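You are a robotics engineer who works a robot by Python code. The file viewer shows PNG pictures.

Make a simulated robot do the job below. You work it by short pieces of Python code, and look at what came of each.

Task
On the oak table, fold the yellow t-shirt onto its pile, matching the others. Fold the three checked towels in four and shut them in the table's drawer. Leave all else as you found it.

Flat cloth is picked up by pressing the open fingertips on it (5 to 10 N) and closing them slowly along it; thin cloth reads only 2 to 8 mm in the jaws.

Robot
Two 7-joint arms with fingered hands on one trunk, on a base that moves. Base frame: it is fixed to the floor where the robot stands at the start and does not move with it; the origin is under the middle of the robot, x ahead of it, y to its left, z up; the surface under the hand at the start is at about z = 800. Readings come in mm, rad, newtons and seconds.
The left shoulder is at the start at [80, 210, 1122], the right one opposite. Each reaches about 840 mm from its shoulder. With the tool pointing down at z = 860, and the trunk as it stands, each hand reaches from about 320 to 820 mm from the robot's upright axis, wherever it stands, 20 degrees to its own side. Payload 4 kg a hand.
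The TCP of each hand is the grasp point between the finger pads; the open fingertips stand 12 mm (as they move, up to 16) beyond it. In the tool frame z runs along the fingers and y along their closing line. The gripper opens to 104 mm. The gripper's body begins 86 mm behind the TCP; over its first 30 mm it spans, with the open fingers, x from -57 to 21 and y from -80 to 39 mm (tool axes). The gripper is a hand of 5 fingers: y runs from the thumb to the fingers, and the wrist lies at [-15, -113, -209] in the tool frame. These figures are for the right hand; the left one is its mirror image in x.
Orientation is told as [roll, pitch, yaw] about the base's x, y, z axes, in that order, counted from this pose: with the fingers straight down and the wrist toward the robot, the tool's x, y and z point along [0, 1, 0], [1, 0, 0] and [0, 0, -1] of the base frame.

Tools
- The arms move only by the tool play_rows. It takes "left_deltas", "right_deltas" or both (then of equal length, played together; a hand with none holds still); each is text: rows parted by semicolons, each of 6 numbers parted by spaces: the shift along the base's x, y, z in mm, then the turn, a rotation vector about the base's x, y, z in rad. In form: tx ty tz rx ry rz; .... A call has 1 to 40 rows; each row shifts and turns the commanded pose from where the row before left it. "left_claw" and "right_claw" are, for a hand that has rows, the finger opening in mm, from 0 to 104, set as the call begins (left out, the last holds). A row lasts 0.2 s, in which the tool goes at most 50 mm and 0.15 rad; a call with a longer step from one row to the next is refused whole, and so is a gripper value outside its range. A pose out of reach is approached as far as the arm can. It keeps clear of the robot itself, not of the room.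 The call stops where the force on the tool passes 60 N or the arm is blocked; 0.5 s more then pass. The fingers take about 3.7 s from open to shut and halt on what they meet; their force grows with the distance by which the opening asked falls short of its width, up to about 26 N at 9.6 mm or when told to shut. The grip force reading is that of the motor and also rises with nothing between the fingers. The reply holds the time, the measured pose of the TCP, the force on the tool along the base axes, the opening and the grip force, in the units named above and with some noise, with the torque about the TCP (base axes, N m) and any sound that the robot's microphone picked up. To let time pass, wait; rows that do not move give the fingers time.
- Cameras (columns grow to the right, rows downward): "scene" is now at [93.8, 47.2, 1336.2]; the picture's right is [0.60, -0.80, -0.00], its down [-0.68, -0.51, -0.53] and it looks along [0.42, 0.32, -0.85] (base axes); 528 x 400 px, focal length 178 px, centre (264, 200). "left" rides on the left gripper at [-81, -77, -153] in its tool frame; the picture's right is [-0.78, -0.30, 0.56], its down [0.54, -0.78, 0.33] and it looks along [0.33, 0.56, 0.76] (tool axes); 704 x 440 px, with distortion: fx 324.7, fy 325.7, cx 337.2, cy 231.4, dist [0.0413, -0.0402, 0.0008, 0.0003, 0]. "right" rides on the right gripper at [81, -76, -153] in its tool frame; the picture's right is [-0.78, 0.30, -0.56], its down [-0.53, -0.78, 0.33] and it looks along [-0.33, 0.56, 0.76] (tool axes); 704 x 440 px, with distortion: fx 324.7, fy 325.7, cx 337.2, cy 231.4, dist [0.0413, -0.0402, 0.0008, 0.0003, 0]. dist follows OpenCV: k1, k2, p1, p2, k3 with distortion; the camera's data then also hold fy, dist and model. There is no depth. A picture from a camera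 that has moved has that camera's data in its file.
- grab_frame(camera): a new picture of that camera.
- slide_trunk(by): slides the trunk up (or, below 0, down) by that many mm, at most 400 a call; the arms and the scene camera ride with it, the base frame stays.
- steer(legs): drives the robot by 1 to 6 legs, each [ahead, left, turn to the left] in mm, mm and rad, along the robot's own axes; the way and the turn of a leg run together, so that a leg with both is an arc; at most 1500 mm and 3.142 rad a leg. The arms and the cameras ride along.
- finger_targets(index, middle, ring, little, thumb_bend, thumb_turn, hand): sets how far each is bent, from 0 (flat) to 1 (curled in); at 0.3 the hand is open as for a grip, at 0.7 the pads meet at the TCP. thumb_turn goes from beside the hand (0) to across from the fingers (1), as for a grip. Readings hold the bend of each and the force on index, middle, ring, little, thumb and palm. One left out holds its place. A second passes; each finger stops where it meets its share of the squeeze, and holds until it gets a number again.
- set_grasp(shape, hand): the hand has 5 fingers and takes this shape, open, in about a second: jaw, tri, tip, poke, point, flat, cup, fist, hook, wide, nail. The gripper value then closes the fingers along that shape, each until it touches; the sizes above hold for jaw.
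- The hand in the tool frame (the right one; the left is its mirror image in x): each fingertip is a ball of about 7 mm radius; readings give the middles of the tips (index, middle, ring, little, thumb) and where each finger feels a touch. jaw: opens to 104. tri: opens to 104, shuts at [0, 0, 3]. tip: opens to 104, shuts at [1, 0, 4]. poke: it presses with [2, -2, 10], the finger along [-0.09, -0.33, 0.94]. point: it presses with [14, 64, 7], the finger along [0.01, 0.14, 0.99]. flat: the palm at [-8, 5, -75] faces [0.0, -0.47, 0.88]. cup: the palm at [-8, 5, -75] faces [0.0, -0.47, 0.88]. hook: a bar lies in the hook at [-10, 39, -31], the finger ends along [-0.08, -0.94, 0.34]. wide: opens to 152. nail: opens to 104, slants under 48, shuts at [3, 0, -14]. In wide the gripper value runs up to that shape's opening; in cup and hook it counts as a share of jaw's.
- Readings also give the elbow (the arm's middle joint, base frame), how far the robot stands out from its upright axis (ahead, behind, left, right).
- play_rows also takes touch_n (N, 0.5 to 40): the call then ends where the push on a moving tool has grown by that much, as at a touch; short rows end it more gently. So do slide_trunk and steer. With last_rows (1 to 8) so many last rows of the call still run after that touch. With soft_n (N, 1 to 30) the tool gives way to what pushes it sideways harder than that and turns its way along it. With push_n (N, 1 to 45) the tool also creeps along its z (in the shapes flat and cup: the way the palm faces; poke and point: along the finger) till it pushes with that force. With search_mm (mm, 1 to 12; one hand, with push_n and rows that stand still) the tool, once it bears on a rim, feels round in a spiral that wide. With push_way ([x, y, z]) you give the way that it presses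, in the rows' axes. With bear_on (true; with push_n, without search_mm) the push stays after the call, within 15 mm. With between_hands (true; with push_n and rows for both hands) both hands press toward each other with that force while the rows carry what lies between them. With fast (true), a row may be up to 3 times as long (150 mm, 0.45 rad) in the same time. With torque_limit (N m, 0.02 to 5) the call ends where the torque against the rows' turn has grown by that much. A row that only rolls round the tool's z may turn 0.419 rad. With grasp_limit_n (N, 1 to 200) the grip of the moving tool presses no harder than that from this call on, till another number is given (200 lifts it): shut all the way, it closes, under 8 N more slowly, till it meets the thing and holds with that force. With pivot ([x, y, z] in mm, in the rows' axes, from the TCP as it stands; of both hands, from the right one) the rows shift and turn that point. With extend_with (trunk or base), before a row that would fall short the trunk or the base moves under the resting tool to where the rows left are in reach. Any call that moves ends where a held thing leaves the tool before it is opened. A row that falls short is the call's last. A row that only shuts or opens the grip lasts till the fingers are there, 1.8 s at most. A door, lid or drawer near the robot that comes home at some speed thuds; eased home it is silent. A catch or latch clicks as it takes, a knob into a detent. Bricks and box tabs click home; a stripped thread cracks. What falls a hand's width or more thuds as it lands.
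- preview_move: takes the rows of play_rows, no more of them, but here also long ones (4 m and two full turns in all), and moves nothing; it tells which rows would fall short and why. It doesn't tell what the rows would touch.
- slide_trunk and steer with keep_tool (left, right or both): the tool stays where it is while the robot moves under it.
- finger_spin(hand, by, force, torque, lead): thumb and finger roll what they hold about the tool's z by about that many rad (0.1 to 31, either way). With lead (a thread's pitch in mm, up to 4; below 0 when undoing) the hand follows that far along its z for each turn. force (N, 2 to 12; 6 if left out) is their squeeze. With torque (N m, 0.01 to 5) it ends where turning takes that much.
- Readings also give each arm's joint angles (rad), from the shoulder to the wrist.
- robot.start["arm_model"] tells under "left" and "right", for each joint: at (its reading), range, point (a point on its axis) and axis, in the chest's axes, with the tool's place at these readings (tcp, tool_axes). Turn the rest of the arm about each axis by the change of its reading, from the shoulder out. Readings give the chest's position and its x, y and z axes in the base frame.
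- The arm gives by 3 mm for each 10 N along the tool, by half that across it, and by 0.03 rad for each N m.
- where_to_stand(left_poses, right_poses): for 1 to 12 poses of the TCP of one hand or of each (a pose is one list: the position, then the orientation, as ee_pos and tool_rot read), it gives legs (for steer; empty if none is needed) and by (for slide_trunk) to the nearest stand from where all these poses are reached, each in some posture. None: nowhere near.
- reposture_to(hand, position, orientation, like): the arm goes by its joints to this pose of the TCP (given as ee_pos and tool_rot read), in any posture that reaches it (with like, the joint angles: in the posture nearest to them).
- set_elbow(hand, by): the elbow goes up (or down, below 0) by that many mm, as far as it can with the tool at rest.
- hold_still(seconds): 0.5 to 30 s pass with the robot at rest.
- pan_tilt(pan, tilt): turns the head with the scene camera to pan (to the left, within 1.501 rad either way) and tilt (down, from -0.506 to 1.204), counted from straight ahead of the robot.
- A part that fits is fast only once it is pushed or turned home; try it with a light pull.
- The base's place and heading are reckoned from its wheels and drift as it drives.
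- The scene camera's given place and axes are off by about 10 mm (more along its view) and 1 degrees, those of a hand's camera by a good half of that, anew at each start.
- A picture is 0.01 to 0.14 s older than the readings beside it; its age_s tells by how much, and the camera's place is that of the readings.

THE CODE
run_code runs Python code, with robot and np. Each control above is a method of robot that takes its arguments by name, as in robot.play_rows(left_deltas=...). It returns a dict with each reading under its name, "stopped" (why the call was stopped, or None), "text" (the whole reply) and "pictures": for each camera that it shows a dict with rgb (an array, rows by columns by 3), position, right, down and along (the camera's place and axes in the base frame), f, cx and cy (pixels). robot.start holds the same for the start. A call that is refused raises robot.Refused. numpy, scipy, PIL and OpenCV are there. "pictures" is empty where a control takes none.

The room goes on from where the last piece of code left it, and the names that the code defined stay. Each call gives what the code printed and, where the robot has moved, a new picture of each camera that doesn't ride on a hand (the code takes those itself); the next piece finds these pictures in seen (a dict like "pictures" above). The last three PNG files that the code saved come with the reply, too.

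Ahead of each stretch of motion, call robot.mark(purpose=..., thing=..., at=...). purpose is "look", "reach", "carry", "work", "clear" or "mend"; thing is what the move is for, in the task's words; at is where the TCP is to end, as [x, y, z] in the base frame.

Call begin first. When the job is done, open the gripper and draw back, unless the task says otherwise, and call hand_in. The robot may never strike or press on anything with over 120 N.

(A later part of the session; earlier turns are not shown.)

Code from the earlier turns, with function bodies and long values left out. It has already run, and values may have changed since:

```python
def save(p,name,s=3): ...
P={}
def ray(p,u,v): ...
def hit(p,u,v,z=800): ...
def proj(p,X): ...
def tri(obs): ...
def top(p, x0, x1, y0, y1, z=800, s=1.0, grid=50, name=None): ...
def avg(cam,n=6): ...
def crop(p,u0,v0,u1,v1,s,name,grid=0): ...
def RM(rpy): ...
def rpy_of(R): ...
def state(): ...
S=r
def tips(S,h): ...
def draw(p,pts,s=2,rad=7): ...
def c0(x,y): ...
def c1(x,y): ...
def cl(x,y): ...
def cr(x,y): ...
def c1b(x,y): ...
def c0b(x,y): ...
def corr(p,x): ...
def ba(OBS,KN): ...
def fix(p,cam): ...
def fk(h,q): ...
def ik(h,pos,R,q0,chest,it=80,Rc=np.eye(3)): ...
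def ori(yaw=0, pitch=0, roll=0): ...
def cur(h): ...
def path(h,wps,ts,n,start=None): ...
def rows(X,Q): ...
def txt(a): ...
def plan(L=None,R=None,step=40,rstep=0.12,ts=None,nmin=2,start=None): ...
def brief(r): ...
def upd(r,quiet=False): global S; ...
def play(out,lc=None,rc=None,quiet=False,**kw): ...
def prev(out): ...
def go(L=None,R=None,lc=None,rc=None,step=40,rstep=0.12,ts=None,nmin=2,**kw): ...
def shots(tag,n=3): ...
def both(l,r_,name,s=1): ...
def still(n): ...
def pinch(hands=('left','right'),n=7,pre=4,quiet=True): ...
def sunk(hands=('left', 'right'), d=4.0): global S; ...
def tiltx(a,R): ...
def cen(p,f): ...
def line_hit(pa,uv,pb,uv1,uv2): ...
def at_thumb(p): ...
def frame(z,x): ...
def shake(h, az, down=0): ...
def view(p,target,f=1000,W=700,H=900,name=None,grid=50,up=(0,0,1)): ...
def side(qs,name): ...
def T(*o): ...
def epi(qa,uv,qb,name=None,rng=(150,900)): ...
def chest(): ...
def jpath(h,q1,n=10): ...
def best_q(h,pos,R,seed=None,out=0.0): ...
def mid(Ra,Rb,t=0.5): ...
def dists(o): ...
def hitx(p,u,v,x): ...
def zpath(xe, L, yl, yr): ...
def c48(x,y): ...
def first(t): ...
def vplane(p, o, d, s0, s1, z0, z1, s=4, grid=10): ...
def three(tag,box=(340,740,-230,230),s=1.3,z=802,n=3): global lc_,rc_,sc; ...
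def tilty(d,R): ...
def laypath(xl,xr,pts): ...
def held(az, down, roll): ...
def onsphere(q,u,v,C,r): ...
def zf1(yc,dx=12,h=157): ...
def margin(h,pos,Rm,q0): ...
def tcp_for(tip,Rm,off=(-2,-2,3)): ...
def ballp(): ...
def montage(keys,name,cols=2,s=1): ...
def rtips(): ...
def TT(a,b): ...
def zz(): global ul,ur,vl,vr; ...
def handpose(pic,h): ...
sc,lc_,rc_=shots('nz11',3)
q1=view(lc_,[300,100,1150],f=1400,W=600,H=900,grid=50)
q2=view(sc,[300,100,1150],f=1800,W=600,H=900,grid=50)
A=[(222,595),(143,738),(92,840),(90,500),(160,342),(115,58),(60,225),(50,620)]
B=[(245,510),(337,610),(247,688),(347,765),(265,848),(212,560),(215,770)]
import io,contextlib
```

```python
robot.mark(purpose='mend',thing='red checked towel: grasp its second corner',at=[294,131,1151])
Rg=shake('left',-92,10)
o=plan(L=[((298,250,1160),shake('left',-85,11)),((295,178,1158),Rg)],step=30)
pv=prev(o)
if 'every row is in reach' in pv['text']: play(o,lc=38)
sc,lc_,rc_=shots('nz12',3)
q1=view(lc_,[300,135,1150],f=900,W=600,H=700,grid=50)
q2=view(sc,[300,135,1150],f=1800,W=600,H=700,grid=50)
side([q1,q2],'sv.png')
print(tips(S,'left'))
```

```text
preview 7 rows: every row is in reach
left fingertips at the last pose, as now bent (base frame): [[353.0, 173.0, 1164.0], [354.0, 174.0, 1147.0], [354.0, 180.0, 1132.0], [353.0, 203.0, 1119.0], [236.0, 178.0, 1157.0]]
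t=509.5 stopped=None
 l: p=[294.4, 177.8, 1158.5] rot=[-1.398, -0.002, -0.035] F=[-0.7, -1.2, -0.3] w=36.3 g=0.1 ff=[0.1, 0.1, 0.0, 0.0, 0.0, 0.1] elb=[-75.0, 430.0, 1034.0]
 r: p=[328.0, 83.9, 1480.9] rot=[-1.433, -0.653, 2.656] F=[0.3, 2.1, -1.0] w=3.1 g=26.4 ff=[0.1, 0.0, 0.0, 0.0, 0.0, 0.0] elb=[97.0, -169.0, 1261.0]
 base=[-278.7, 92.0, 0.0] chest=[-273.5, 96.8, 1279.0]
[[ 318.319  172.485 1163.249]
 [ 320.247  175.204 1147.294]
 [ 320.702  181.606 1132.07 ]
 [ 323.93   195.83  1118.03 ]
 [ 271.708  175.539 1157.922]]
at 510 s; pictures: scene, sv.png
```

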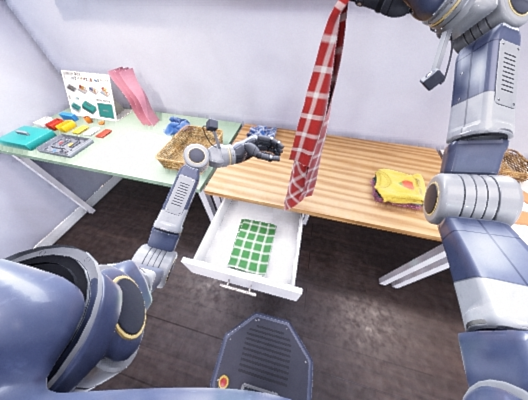

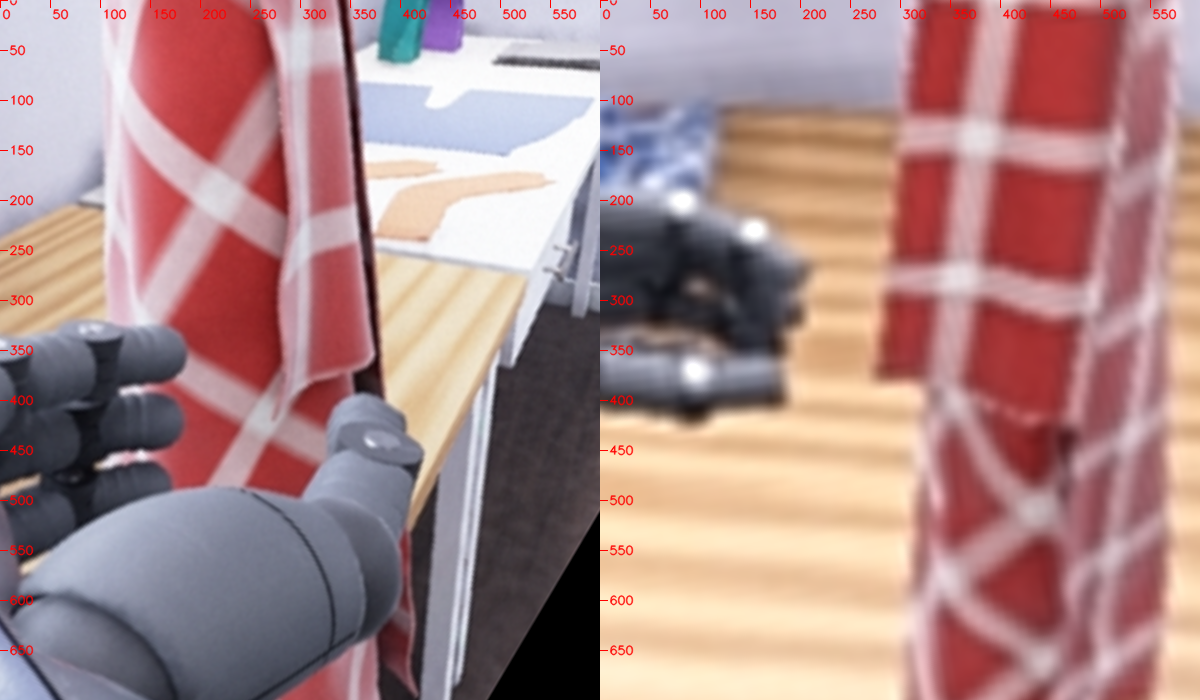

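```python
T((q1,277,424),(q2,277,377)); T((q1,281,275),(q2,286,277)); T((q1,303,240),(q2,358,275))
for t in tips(S,'left')[[0,1,4]]: print(np.round(proj(q2,t)[:2]),np.round(proj(q1,t)[:2]))
```

```text
[ 304.2  143.3 1133.1] [2.0, 2.0]
[ 303.8  139.8 1174.1] [1.3, 1.3]
[ 306.8  117.1 1173.8] [0.9, 0.9]
[186. 281.] [163. 359.]
[181. 317.] [155. 422.]
[164. 382.] [352. 429.]
at 510 s; pictures: none, as the robot has not moved
```

```python
o=plan(L=[((293,131,1149),Rg)],step=14); play(o,quiet=True)
r=robot.play_rows(left_deltas='2 0 0 0 0 0;2 0 0 0 0 0;2 0 0 0 0 0;1 0 0 0 0 0;1 0 0 0 0 0;0 0 0 0 0 0;0 0 0 0 0 0;0 0 0 0 0 0',left_claw=0); upd(r)
sc,lc_,rc_=shots('nz13',3)
q1=view(lc_,[300,135,1150],f=900,W=600,H=700,grid=50)
q2=view(sc,[300,135,1150],f=1800,W=600,H=700,grid=50)
side([q1,q2],'sv.png')
print(tips(S,'left'))
```

```text
t=512.9 stopped=None
 l: p=[301.3, 131.8, 1149.0] rot=[-1.398, -0.002, -0.033] F=[-0.6, -2.8, -1.5] w=0.0 g=8.3 ff=[0.1, 0.0, 0.1, 0.1, 0.0, 0.0] elb=[-66.0, 415.0, 1032.0]
 r: p=[327.9, 83.8, 1480.9] rot=[-1.433, -0.653, 2.656] F=[0.2, 2.0, -1.0] w=3.1 g=26.1 ff=[0.0, 0.0, 0.0, 0.1, 0.0, 0.1] elb=[97.0, -169.0, 1261.0]
 base=[-278.7, 92.0, 0.0] chest=[-273.5, 96.7, 1279.0]
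[[ 306.669  125.109 1155.488]
 [ 302.627  128.866 1137.637]
 [ 301.322  136.89  1122.175]
 [ 304.002  150.606 1108.853]
 [ 293.343  127.105 1147.713]]
at 514 s; pictures: scene, sv.png
```

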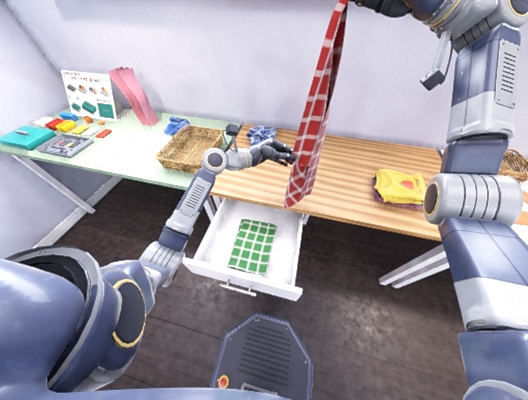

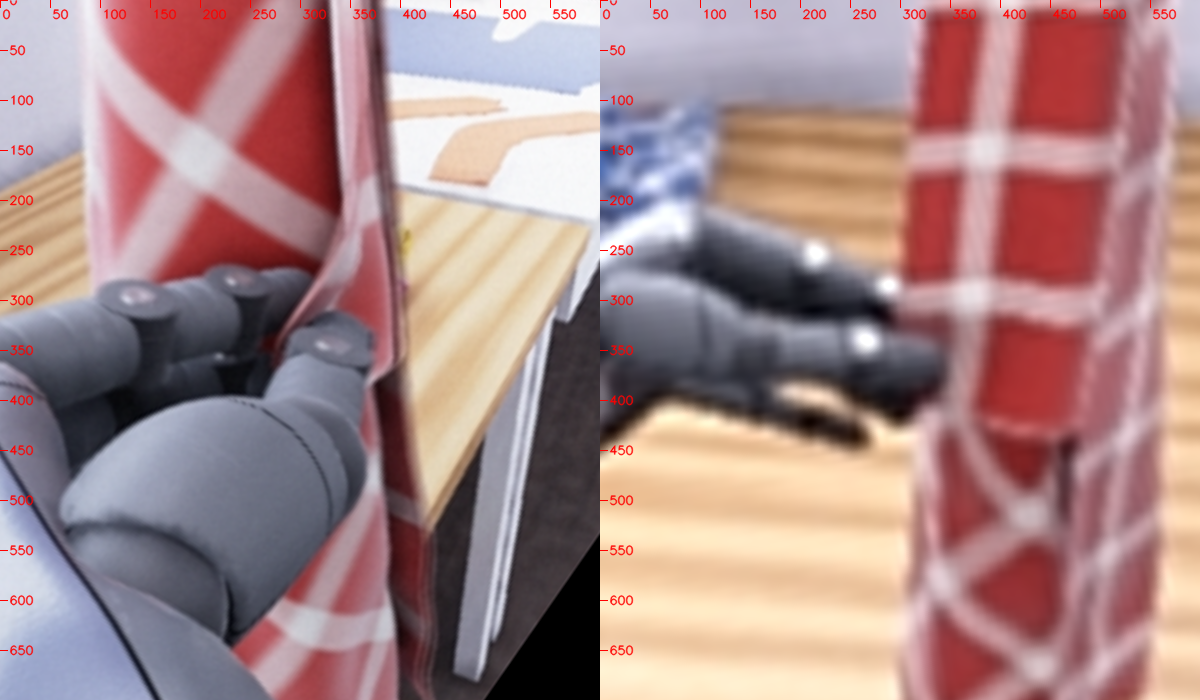

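```python
r=robot.play_rows(left_deltas='0 0 0 0 0 0;0 0 0 0 0 0;0 0 0 0 0 0;0 4 2 0 0 0;0 8 4 0 0 0;0 10 6 0 0 0'); upd(r)
sc,lc_,rc_=shots('nz14',3)
q1=view(lc_,[300,150,1160],f=900,W=600,H=700,grid=50)
q2=view(sc,[300,150,1160],f=1800,W=600,H=700,grid=50)
side([q1,q2],'sv.png')
print(tips(S,'left'))
```

```text
t=515.9 stopped=None
 l: p=[301.1, 154.0, 1160.3] rot=[-1.398, -0.002, -0.033] F=[-0.3, -2.0, -2.3] w=0.0 g=25.8 ff=[0.0, 0.1, 0.0, 0.0, 0.1, 0.1] elb=[-65.0, 423.0, 1035.0]
 r: p=[327.8, 84.1, 1480.9] rot=[-1.433, -0.653, 2.656] F=[0.2, 2.1, -0.9] w=3.1 g=25.8 ff=[0.1, 0.0, 0.0, 0.0, 0.1, 0.1] elb=[97.0, -169.0, 1261.0]
 base=[-278.7, 92.0, 0.0] chest=[-273.6, 96.9, 1279.0]
[[ 305.779  147.568 1166.016]
 [ 299.984  152.695 1146.461]
 [ 301.122  159.09  1133.475]
 [ 303.802  172.806 1120.153]
 [ 297.326  151.692 1157.939]]
at 517 s; pictures: scene, sv.png
```

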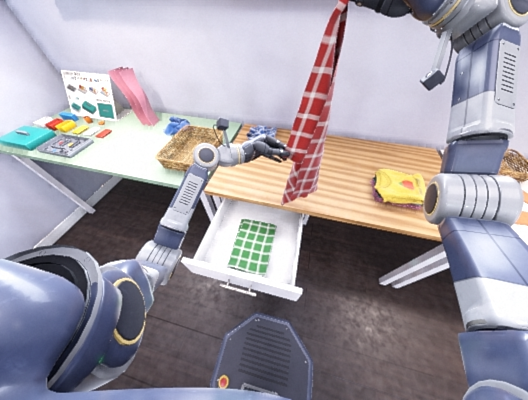

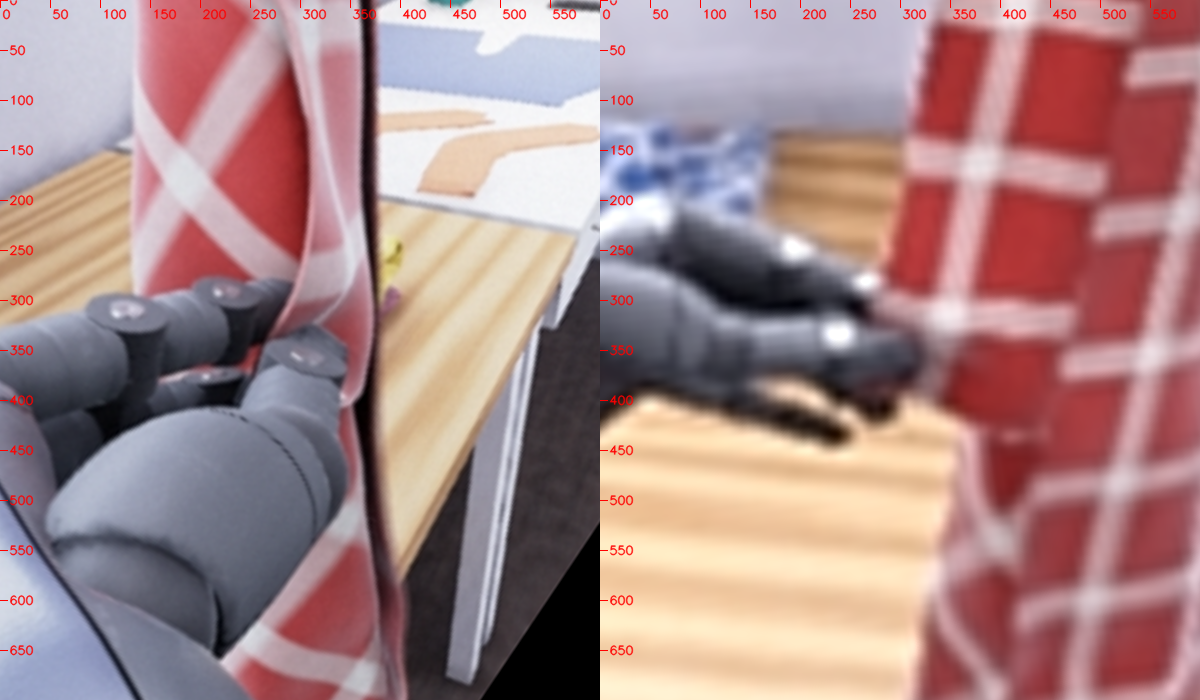

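```python
robot.mark(purpose='mend',thing='red checked towel: spread it by two corners',at=[416,359,1395])
pL,RL=cur('left'); pR,RR=cur('right')
o=plan(L=[((345,270,1265),mid(RL,ori(-25,48),0.5)),((416,359,1395),ori(-25,48))],R=[((370,58,1448),mid(RR,ori(22,48),0.5)),((416,37,1395),ori(22,48))],step=26,rstep=0.09)
pv=prev(o); print(dists(o).round())
if 'every row is in reach' in pv['text'] and dists(o).max()<332: play(o)
sc,lc_,rc_=shots('nz15',3)
save(sc,'sc.png',2); both(lc_,rc_,'both.png',1)
```

```text
preview 19 rows: every row is in reach
left fingertips at the last pose, as now bent (base frame): [[419.0, 349.0, 1396.0], [423.0, 370.0, 1392.0], [427.0, 383.0, 1395.0], [427.0, 401.0, 1405.0], [416.0, 361.0, 1390.0]]
right fingertips at the last pose, as now bent (base frame): [[418.0, 40.0, 1395.0], [377.0, 13.0, 1433.0], [377.0, -5.0, 1435.0], [377.0, -18.0, 1438.0], [413.0, 33.0, 1388.0]]
[327. 321. 314. 306. 299. 293. 288. 284. 282. 281. 281. 283. 287. 292. 299. 307. 314. 319. 322.]
t=521.0 stopped=None
 l: p=[416.3, 358.9, 1395.0] rot=[0.002, -0.834, -0.436] F=[-1.7, 0.3, -0.9] w=0.0 g=26.1 ff=[0.0, 0.0, 0.0, 0.0, 0.0, 0.1] elb=[16.0, 512.0, 1226.0]
 r: p=[416.0, 37.4, 1394.7] rot=[0.005, -0.839, 0.384] F=[-1.6, 0.8, -0.3] w=1.0 g=26.1 ff=[0.0, 0.1, 0.0, 0.0, 0.0, 0.0] elb=[69.0, -251.0, 1257.0]
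 base=[-278.7, 92.0, 0.0] chest=[-273.3, 97.1, 1278.2]
at 522 s; pictures: scene, sc.png, both.png
```

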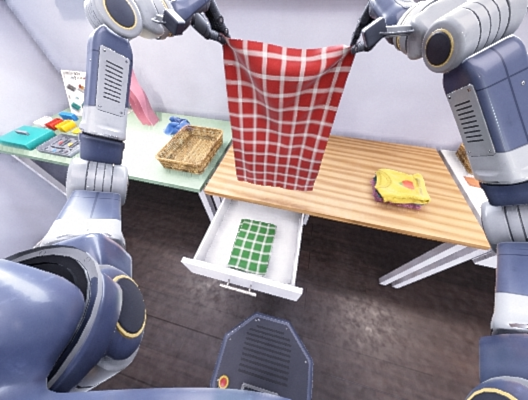

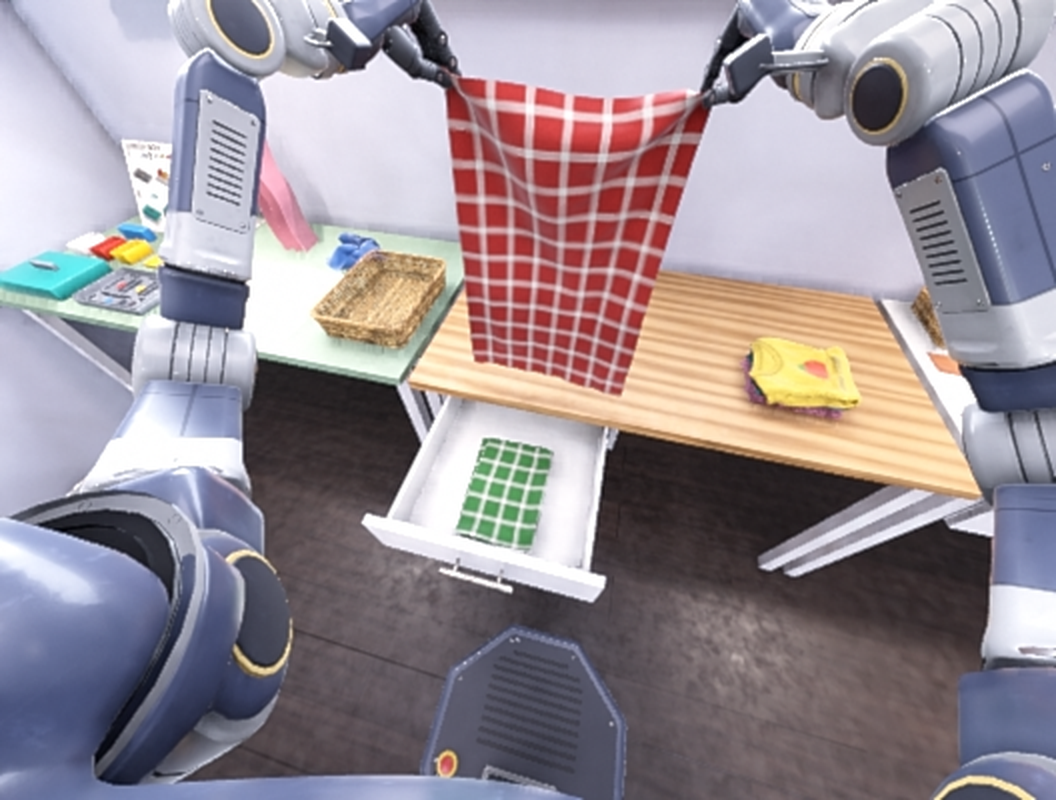

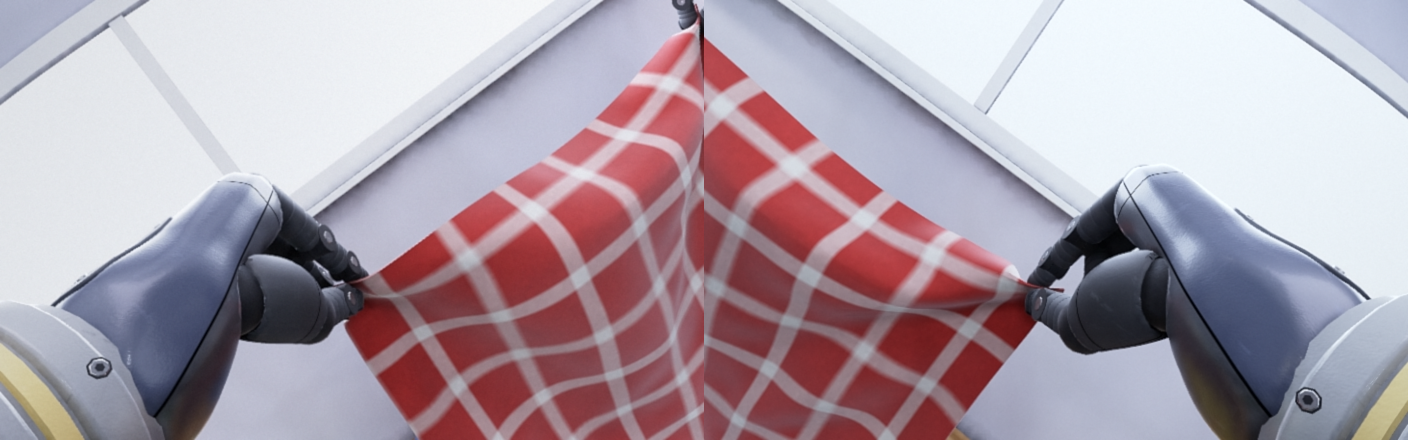

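```python
robot.mark(purpose='mend',thing='red checked towel: carry it over the table',at=[778,139,1395])
upd(robot.steer(legs=[[150,-220,0],[211.7,0,0]]))
sc,lc_,rc_=shots('nz16',3)
save(sc,'sc.png',2); both(lc_,rc_,'both.png',1)
```

```text
t=525.8 stopped=None
 l: p=[791.3, 128.6, 1394.8] rot=[0.0, -0.834, -0.438] F=[-1.7, 0.6, -0.8] w=0.0 g=26.0 ff=[0.0, 0.0, 0.0, 0.0, 0.0, 0.0] elb=[391.0, 283.0, 1226.0]
 r: p=[789.7, -192.8, 1394.6] rot=[0.003, -0.84, 0.382] F=[-1.0, -0.5, -0.5] w=1.0 g=26.0 ff=[0.1, 0.0, 0.0, 0.1, 0.0, 0.0] elb=[441.0, -480.0, 1257.0]
 base=[92.4, -129.3, -0.002] chest=[101.2, -131.1, 1278.1]
at 526 s; pictures: scene, sc.png, both.png
```

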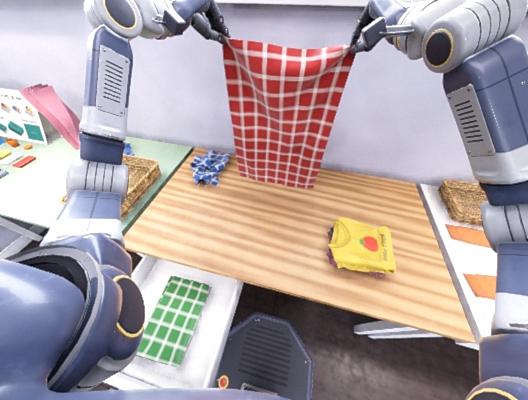

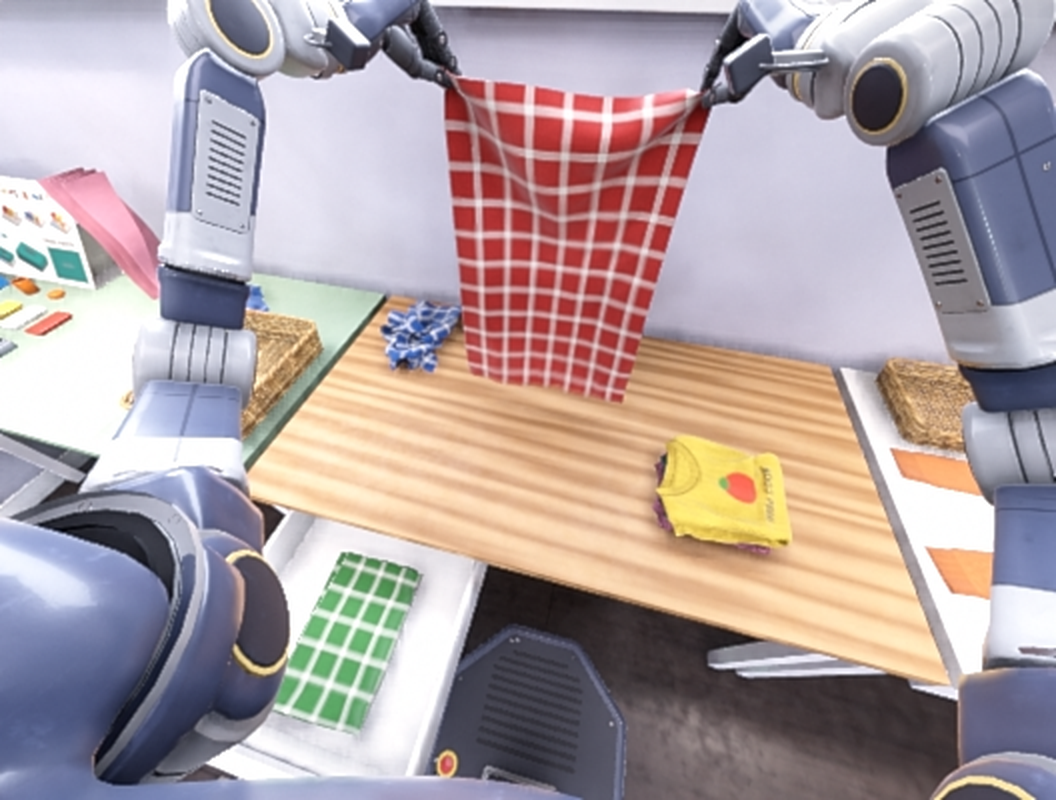

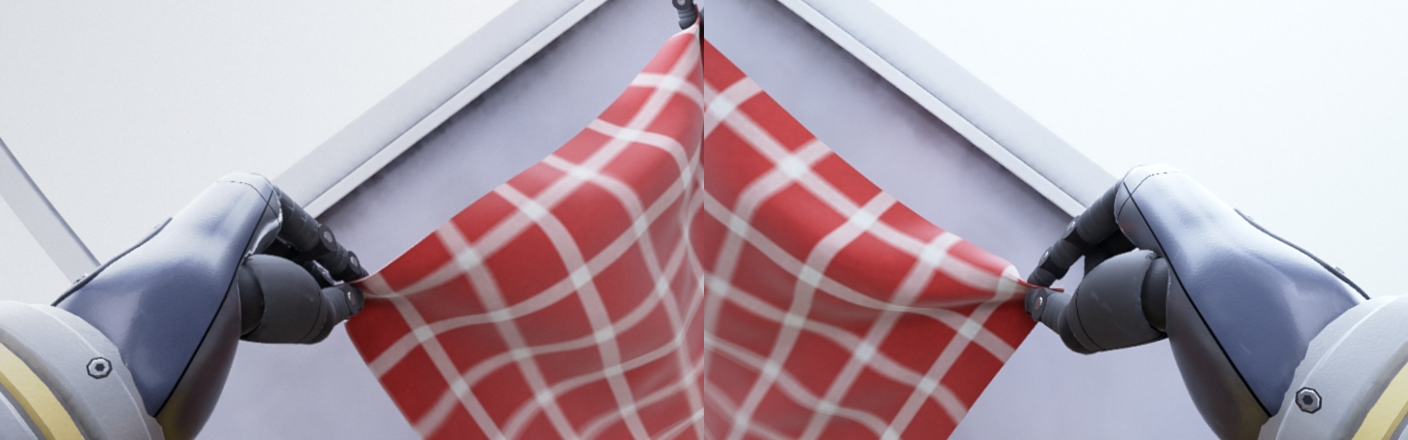

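```python
def zpath(pts,yc,hw,dx=0,dzl=0,dzr=0):
    L=[((x+dx,yc+hw,z+dzl),ori(yl,pl)) for x,z,yl,yr,pl,pr in pts]
    R=[((x+dx,yc-hw,z+dzr),ori(yr,pr)) for x,z,yl,yr,pl,pr in pts]
    return L,R
Z1=[(778,1356,-25,22,48,48),(742,1332,-29,30,50,48),(650,1291,-34,42,52,47),(574,1237,-38,52,53,45),(497,1151,-40,60,53,42),(433,1043,-40,66,52,38)]
L,R=zpath(Z1,-28,164,dx=11,dzr=-5)
o=plan(L=L,R=R,step=26,rstep=0.08)
pv=prev(o); print(dists(o).round())
robot.mark(purpose='mend',thing='red checked towel: first fold again',at=[444,136,1043])
if 'every row is in reach' in pv['text'] and dists(o).max()<333: play(o)
sc,lc_,rc_=shots('nz17',3)
save(sc,'sc.png',2); both(lc_,rc_,'both.png',1)
a=top(sc,400,860,-280,220,z=802,s=1.6,grid=50,name='top.png')
```

```text
preview 24 rows: every row is in reach
left fingertips at the last pose, as now bent (base frame): [[445.0, 125.0, 1045.0], [454.0, 144.0, 1040.0], [461.0, 156.0, 1043.0], [465.0, 173.0, 1052.0], [444.0, 136.0, 1040.0]]
right fingertips at the last pose, as now bent (base frame): [[444.0, -187.0, 1038.0], [436.0, -230.0, 1084.0], [449.0, -243.0, 1086.0], [458.0, -252.0, 1090.0], [444.0, -197.0, 1032.0]]
[323. 325. 328. 328. 328. 328. 328. 328. 328. 328. 328. 328. 328. 328. 328. 328. 328. 328. 328. 328. 328. 328. 328. 328.]
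t=535.1 stopped=None
 l: p=[443.4, 135.1, 1043.3] rot=[0.005, -0.911, -0.702] F=[-0.7, -1.1, -0.4] w=0.0 g=26.1 ff=[0.0, 0.1, 0.1, 0.1, 0.0, 0.0] elb=[170.0, 33.0, 981.0]
 r: p=[443.3, -193.3, 1038.6] rot=[0.002, -0.665, 1.154] F=[-0.7, 1.1, 0.1] w=0.8 g=26.2 ff=[0.0, 0.0, 0.1, 0.0, 0.1, 0.0] elb=[112.0, -537.0, 1057.0]
 base=[92.4, -129.3, -0.002] chest=[97.6, -132.2, 1277.8]
at 536 s; pictures: scene, sc.png, both.png, top.png
```

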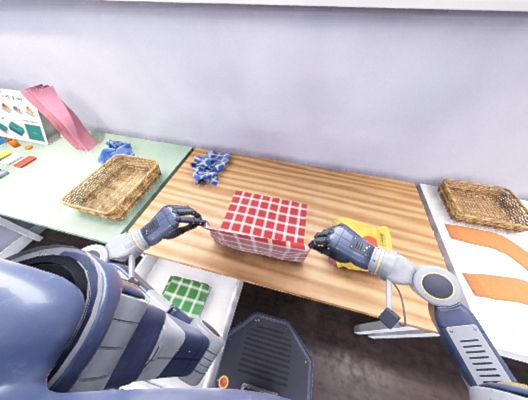

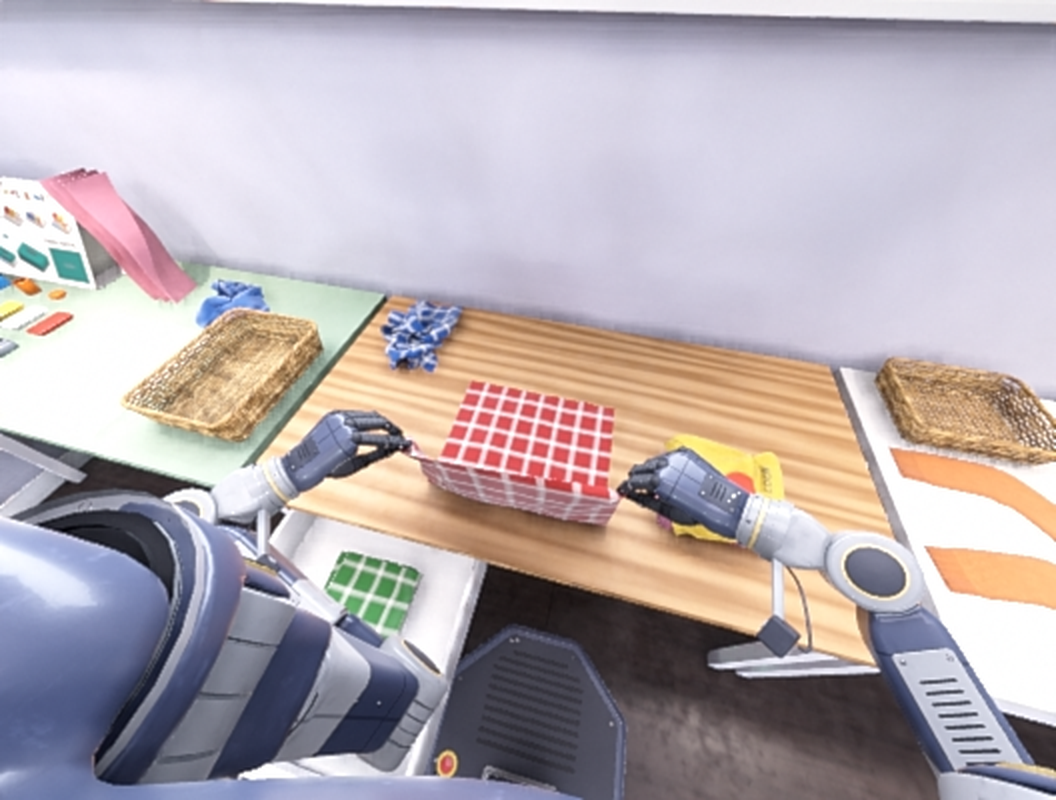

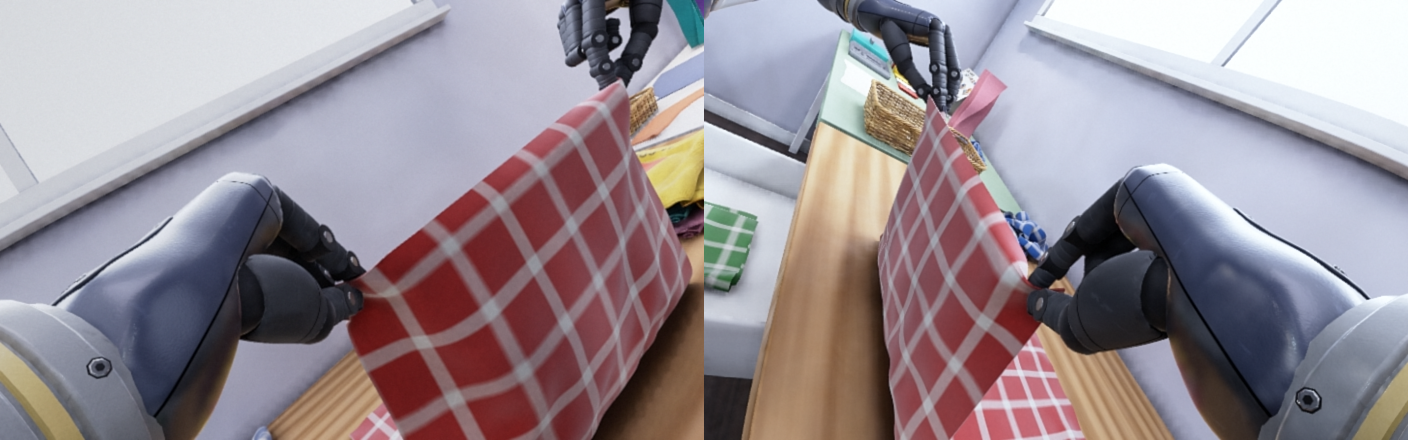

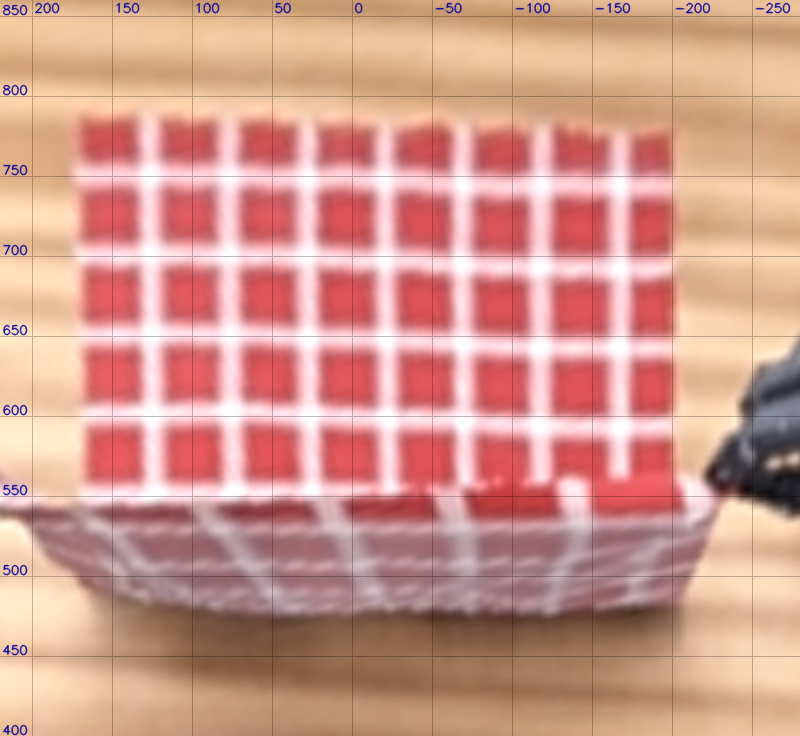

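```python
for h in ('left','right'):
    print(h,np.round(proj(sc,cur(h)[0])[:2],1))
crop(sc,190,180,330,270,8,'cs.png',grid=10)
a=top(fix(P['sr21b'],'scene'),400,860,-280,220,z=802,s=1.2,grid=50,name='t1.png')
a=top(fix(P['sr24b'],'scene'),400,860,-280,220,z=802,s=1.2,grid=50,name='t2.png')
```

```text
left [199.9 221.6]
right [311.5 245.5]
at 536 s; pictures: cs.png, t1.png, t2.png
```

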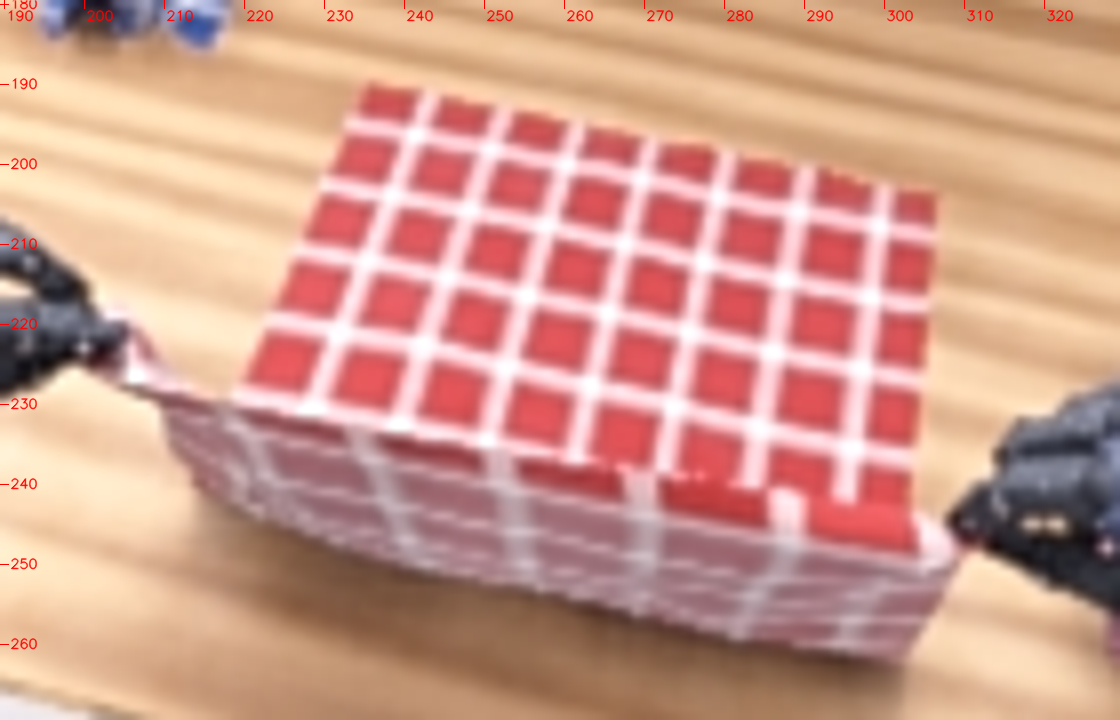

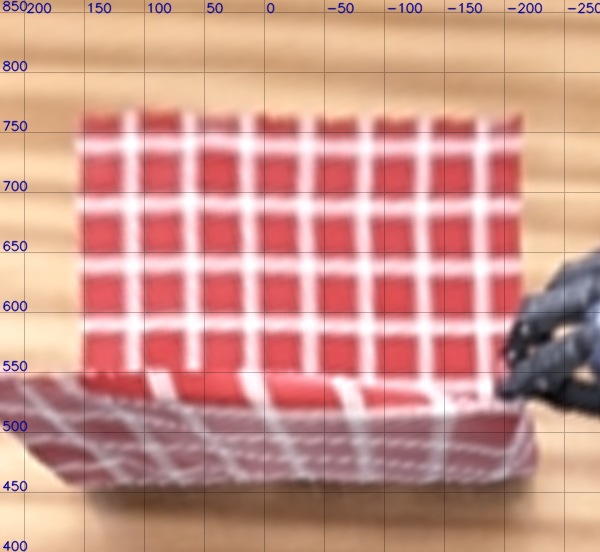

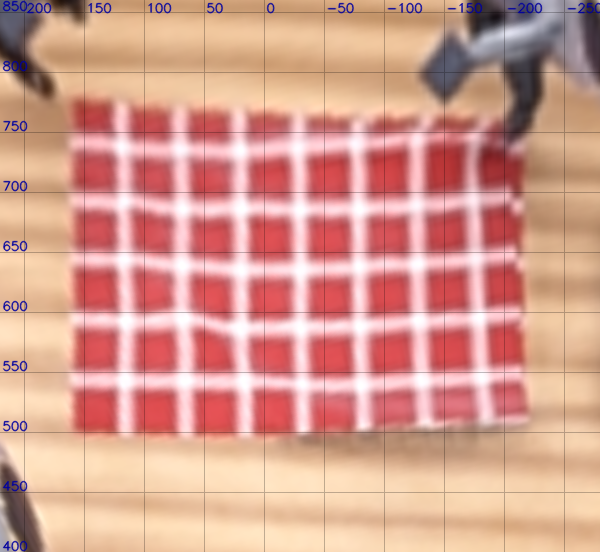

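```python
L=[((502,138,1028),ori(-38,48)),((584,143,955),ori(-32,38)),((676,148,872),ori(-20,22)),((717,150,852),ori(-16,16))]
R=[((496,-191,1023),ori(58,38)),((576,-188,950),ori(42,32)),((666,-185,870),ori(22,22)),((706,-184,851),ori(16,17))]
o=plan(L=L,R=R,step=24,rstep=0.08)
pv=prev(o); print(dists(o).round())
robot.mark(purpose='mend',thing='red checked towel: first fold again',at=[766,151,821])
if 'every row is in reach' in pv['text'] and dists(o).max()<337: play(o)
three('nz18',box=(440,860,-260,230),s=1.2)
```

```text
preview 16 rows: every row is in reach
left fingertips at the last pose, as now bent (base frame): [[722.0, 141.0, 849.0], [721.0, 161.0, 848.0], [724.0, 176.0, 852.0], [728.0, 192.0, 864.0], [715.0, 152.0, 849.0]]
right fingertips at the last pose, as now bent (base frame): [[711.0, -180.0, 849.0], [690.0, -196.0, 906.0], [691.0, -214.0, 911.0], [691.0, -226.0, 917.0], [702.0, -188.0, 847.0]]
[328. 329. 329. 329. 330. 330. 331. 331. 332. 332. 332. 333. 333. 334. 334. 334.]
t=542.8 stopped=None
 l: p=[717.0, 150.4, 852.1] rot=[-0.002, -0.274, -0.276] F=[-2.0, 0.1, 0.4] w=0.0 g=25.9 ff=[0.0, 0.0, 0.0, 0.0, 0.0, 0.0] elb=[260.0, 180.0, 1009.0]
 r: p=[706.1, -183.6, 850.0] rot=[0.002, -0.297, 0.274] F=[-1.2, 1.0, 0.0] w=0.7 g=25.7 ff=[0.1, 0.0, 0.0, 0.0, 0.0, 0.0] elb=[290.0, -406.0, 1008.0]
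 base=[92.4, -129.3, -0.002] chest=[99.5, -131.3, 1278.6]
at 543 s; pictures: scene, top.png, both.png
```

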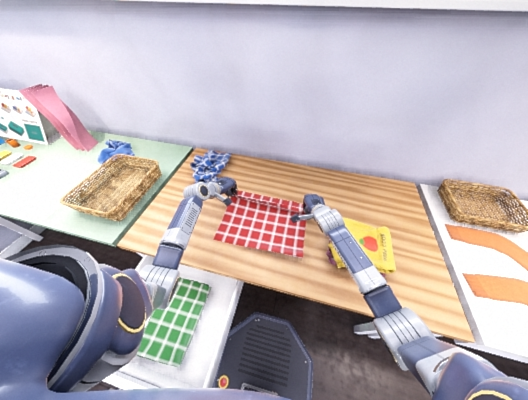

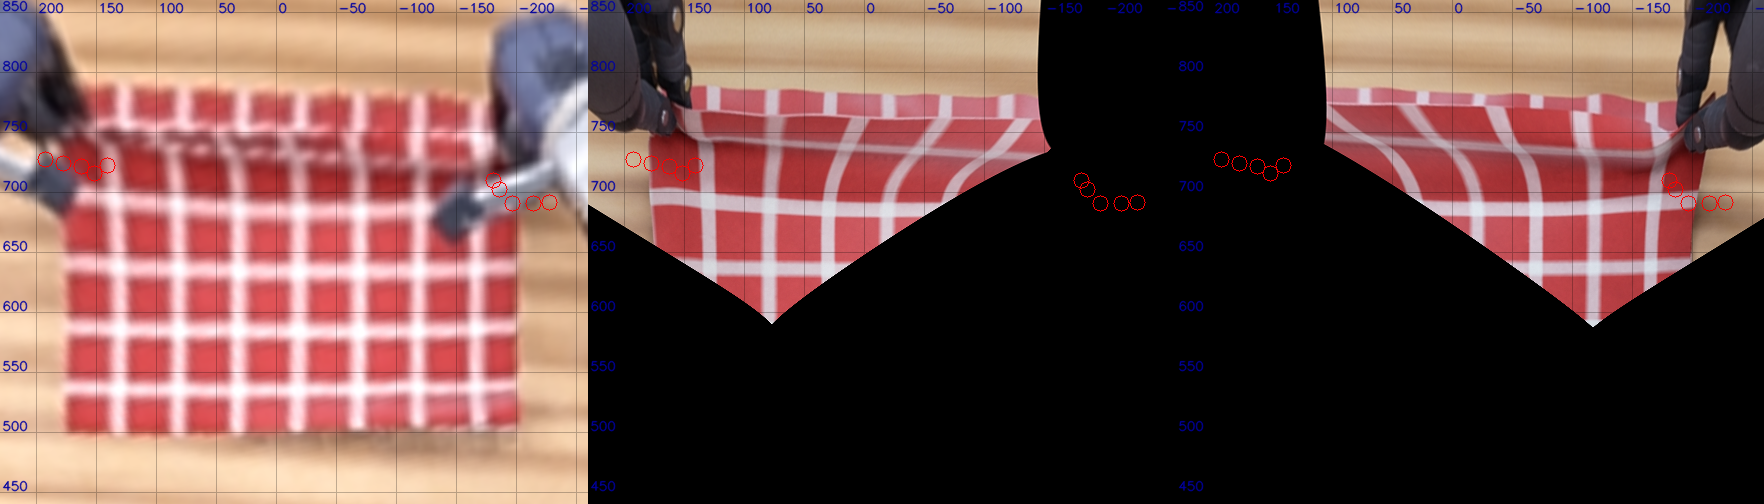

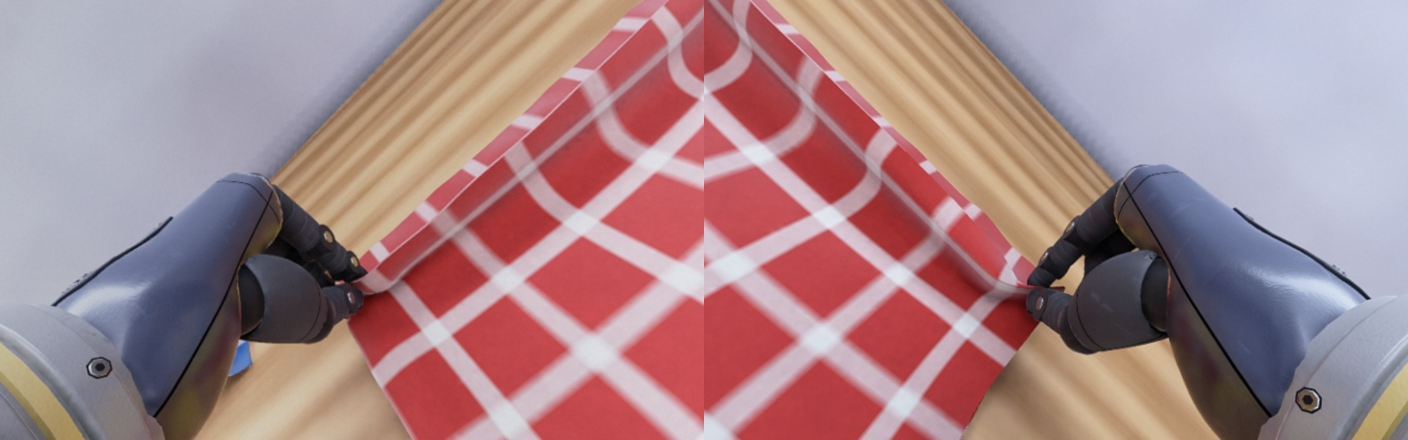

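```python
L=[((750,148,846),ori(-13,11)),((765,147,836),ori(-10,7)),((766,147,821),ori(-10,6))]
R=[((740,-187,845),ori(11,12)),((755,-188,835),ori(7,8)),((756,-188,821),ori(6,7))]
o=plan(L=L,R=R,step=14,rstep=0.06)
pv=prev(o); print(dists(o).round())
if 'every row is in reach' in pv['text'] and dists(o).max()<338: play(o)
three('nz19',box=(440,860,-260,230),s=1.2)
```

```text
preview 6 rows: every row is in reach
left fingertips at the last pose, as now bent (base frame): [[771.0, 138.0, 816.0], [769.0, 158.0, 817.0], [771.0, 173.0, 821.0], [774.0, 189.0, 833.0], [765.0, 148.0, 819.0]]
right fingertips at the last pose, as now bent (base frame): [[762.0, -185.0, 819.0], [748.0, -196.0, 880.0], [746.0, -213.0, 886.0], [746.0, -226.0, 892.0], [751.0, -190.0, 819.0]]
[335. 335. 335. 335. 335. 335.]
t=548.1 stopped=None
 l: p=[766.4, 147.2, 820.8] rot=[-0.004, -0.11, -0.175] F=[-2.3, 0.4, 2.0] w=0.0 g=26.2 ff=[0.0, 0.0, 0.0, 0.0, 0.0, 0.0] elb=[333.0, 184.0, 1045.0]
 r: p=[756.7, -187.4, 821.5] rot=[-0.005, -0.126, 0.106] F=[0.2, 0.2, 0.7] w=0.6 g=26.3 ff=[0.1, 0.1, 0.0, 0.0, 0.1, 0.0] elb=[364.0, -376.0, 1048.0]
 base=[92.4, -129.3, -0.002] chest=[99.9, -131.3, 1278.7]
at 548 s; pictures: scene, top.png, both.png
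```

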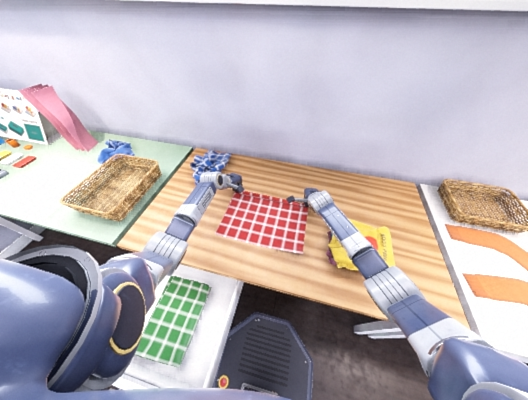

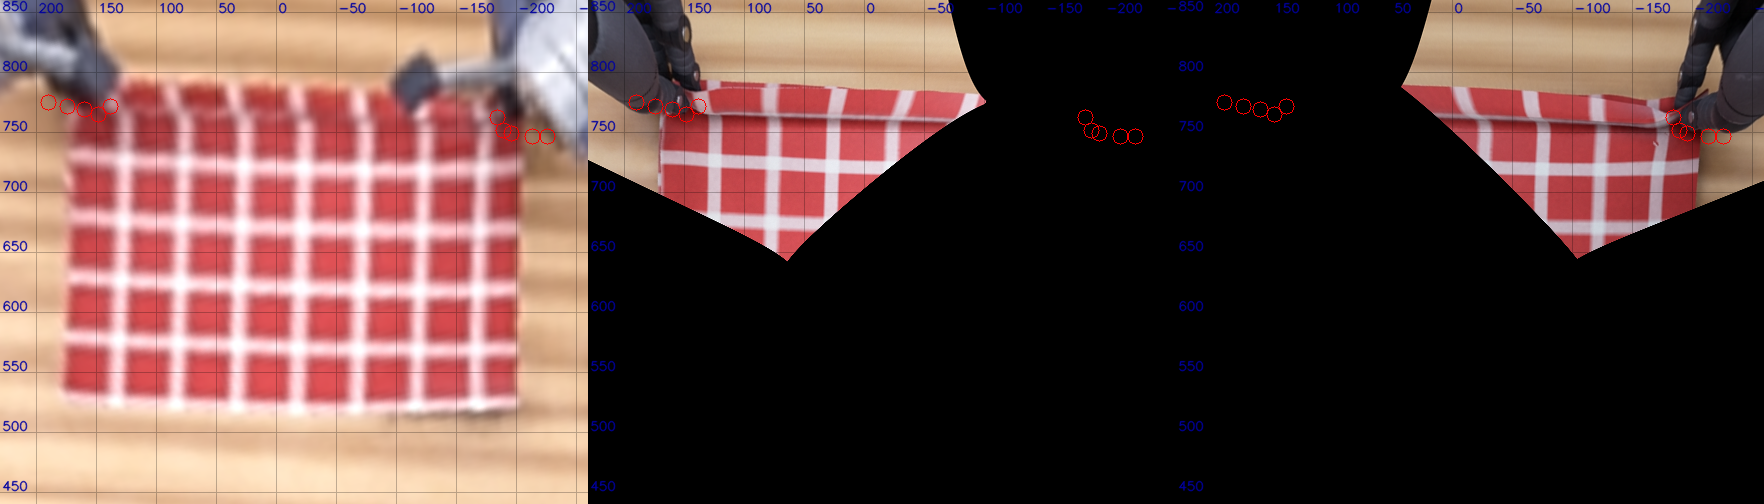

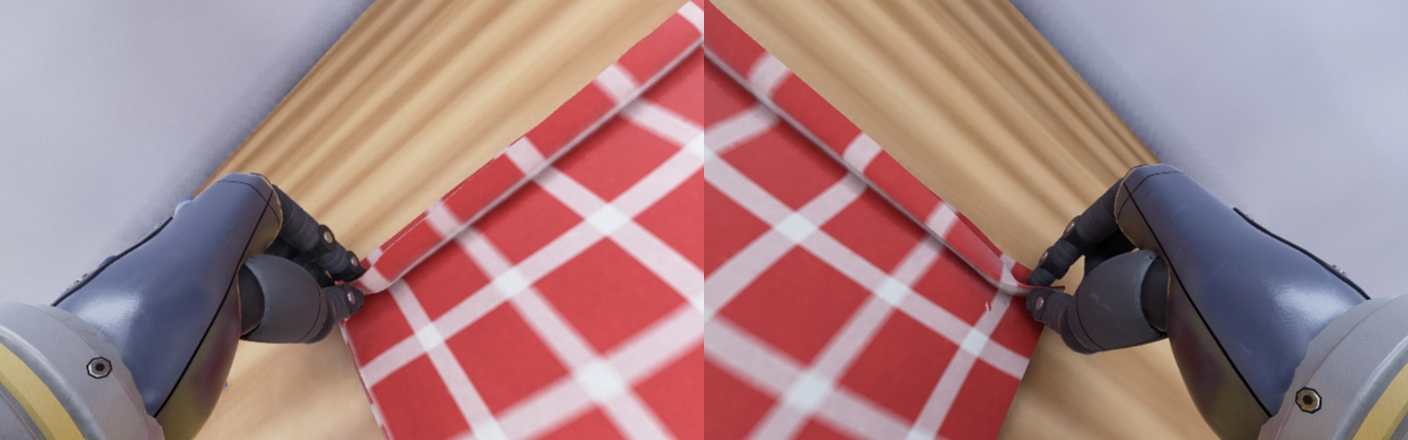

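```python
robot.mark(purpose='clear',thing='red checked towel',at=[770,150,885])
r=robot.play_rows(left_deltas='0 0 0 0 0 0;0 0 0 0 0 0;0 0 0 0 0 0;1 0 1 0 0 0;3 0 5 0 0 0;0 0 20 0 0 0;-2 0 30 0 0 0',right_deltas='0 0 0 0 0 0;0 0 0 0 0 0;0 0 0 0 0 0;1 0 1 0 0 0;3 0 5 0 0 0;0 0 20 0 0 0;-2 0 30 0 0 0',left_claw=40,right_claw=40); upd(r)
three('nz20',box=(440,860,-260,230),s=1.2)
montage(['lr25b','rr25b','lr26b','rr26b','lr27b','rr27b'],'m1.png')
```

```text
t=550.7 stopped=None
 l: p=[767.8, 146.8, 876.9] rot=[-0.002, -0.108, -0.173] F=[-1.8, 1.0, 0.4] w=41.2 g=0.1 ff=[0.0, 0.0, 0.1, 0.0, 0.0, 0.0] elb=[334.0, 192.0, 1049.0]
 r: p=[758.3, -187.5, 877.5] rot=[-0.005, -0.126, 0.106] F=[-2.1, 0.6, -1.8] w=40.0 g=0.1 ff=[0.1, 0.1, 0.1, 0.0, 0.0, 0.0] elb=[371.0, -387.0, 1056.0]
 base=[92.3, -129.3, -0.002] chest=[99.9, -131.3, 1278.7]
at 551 s; pictures: scene, top.png, both.png, m1.png
```

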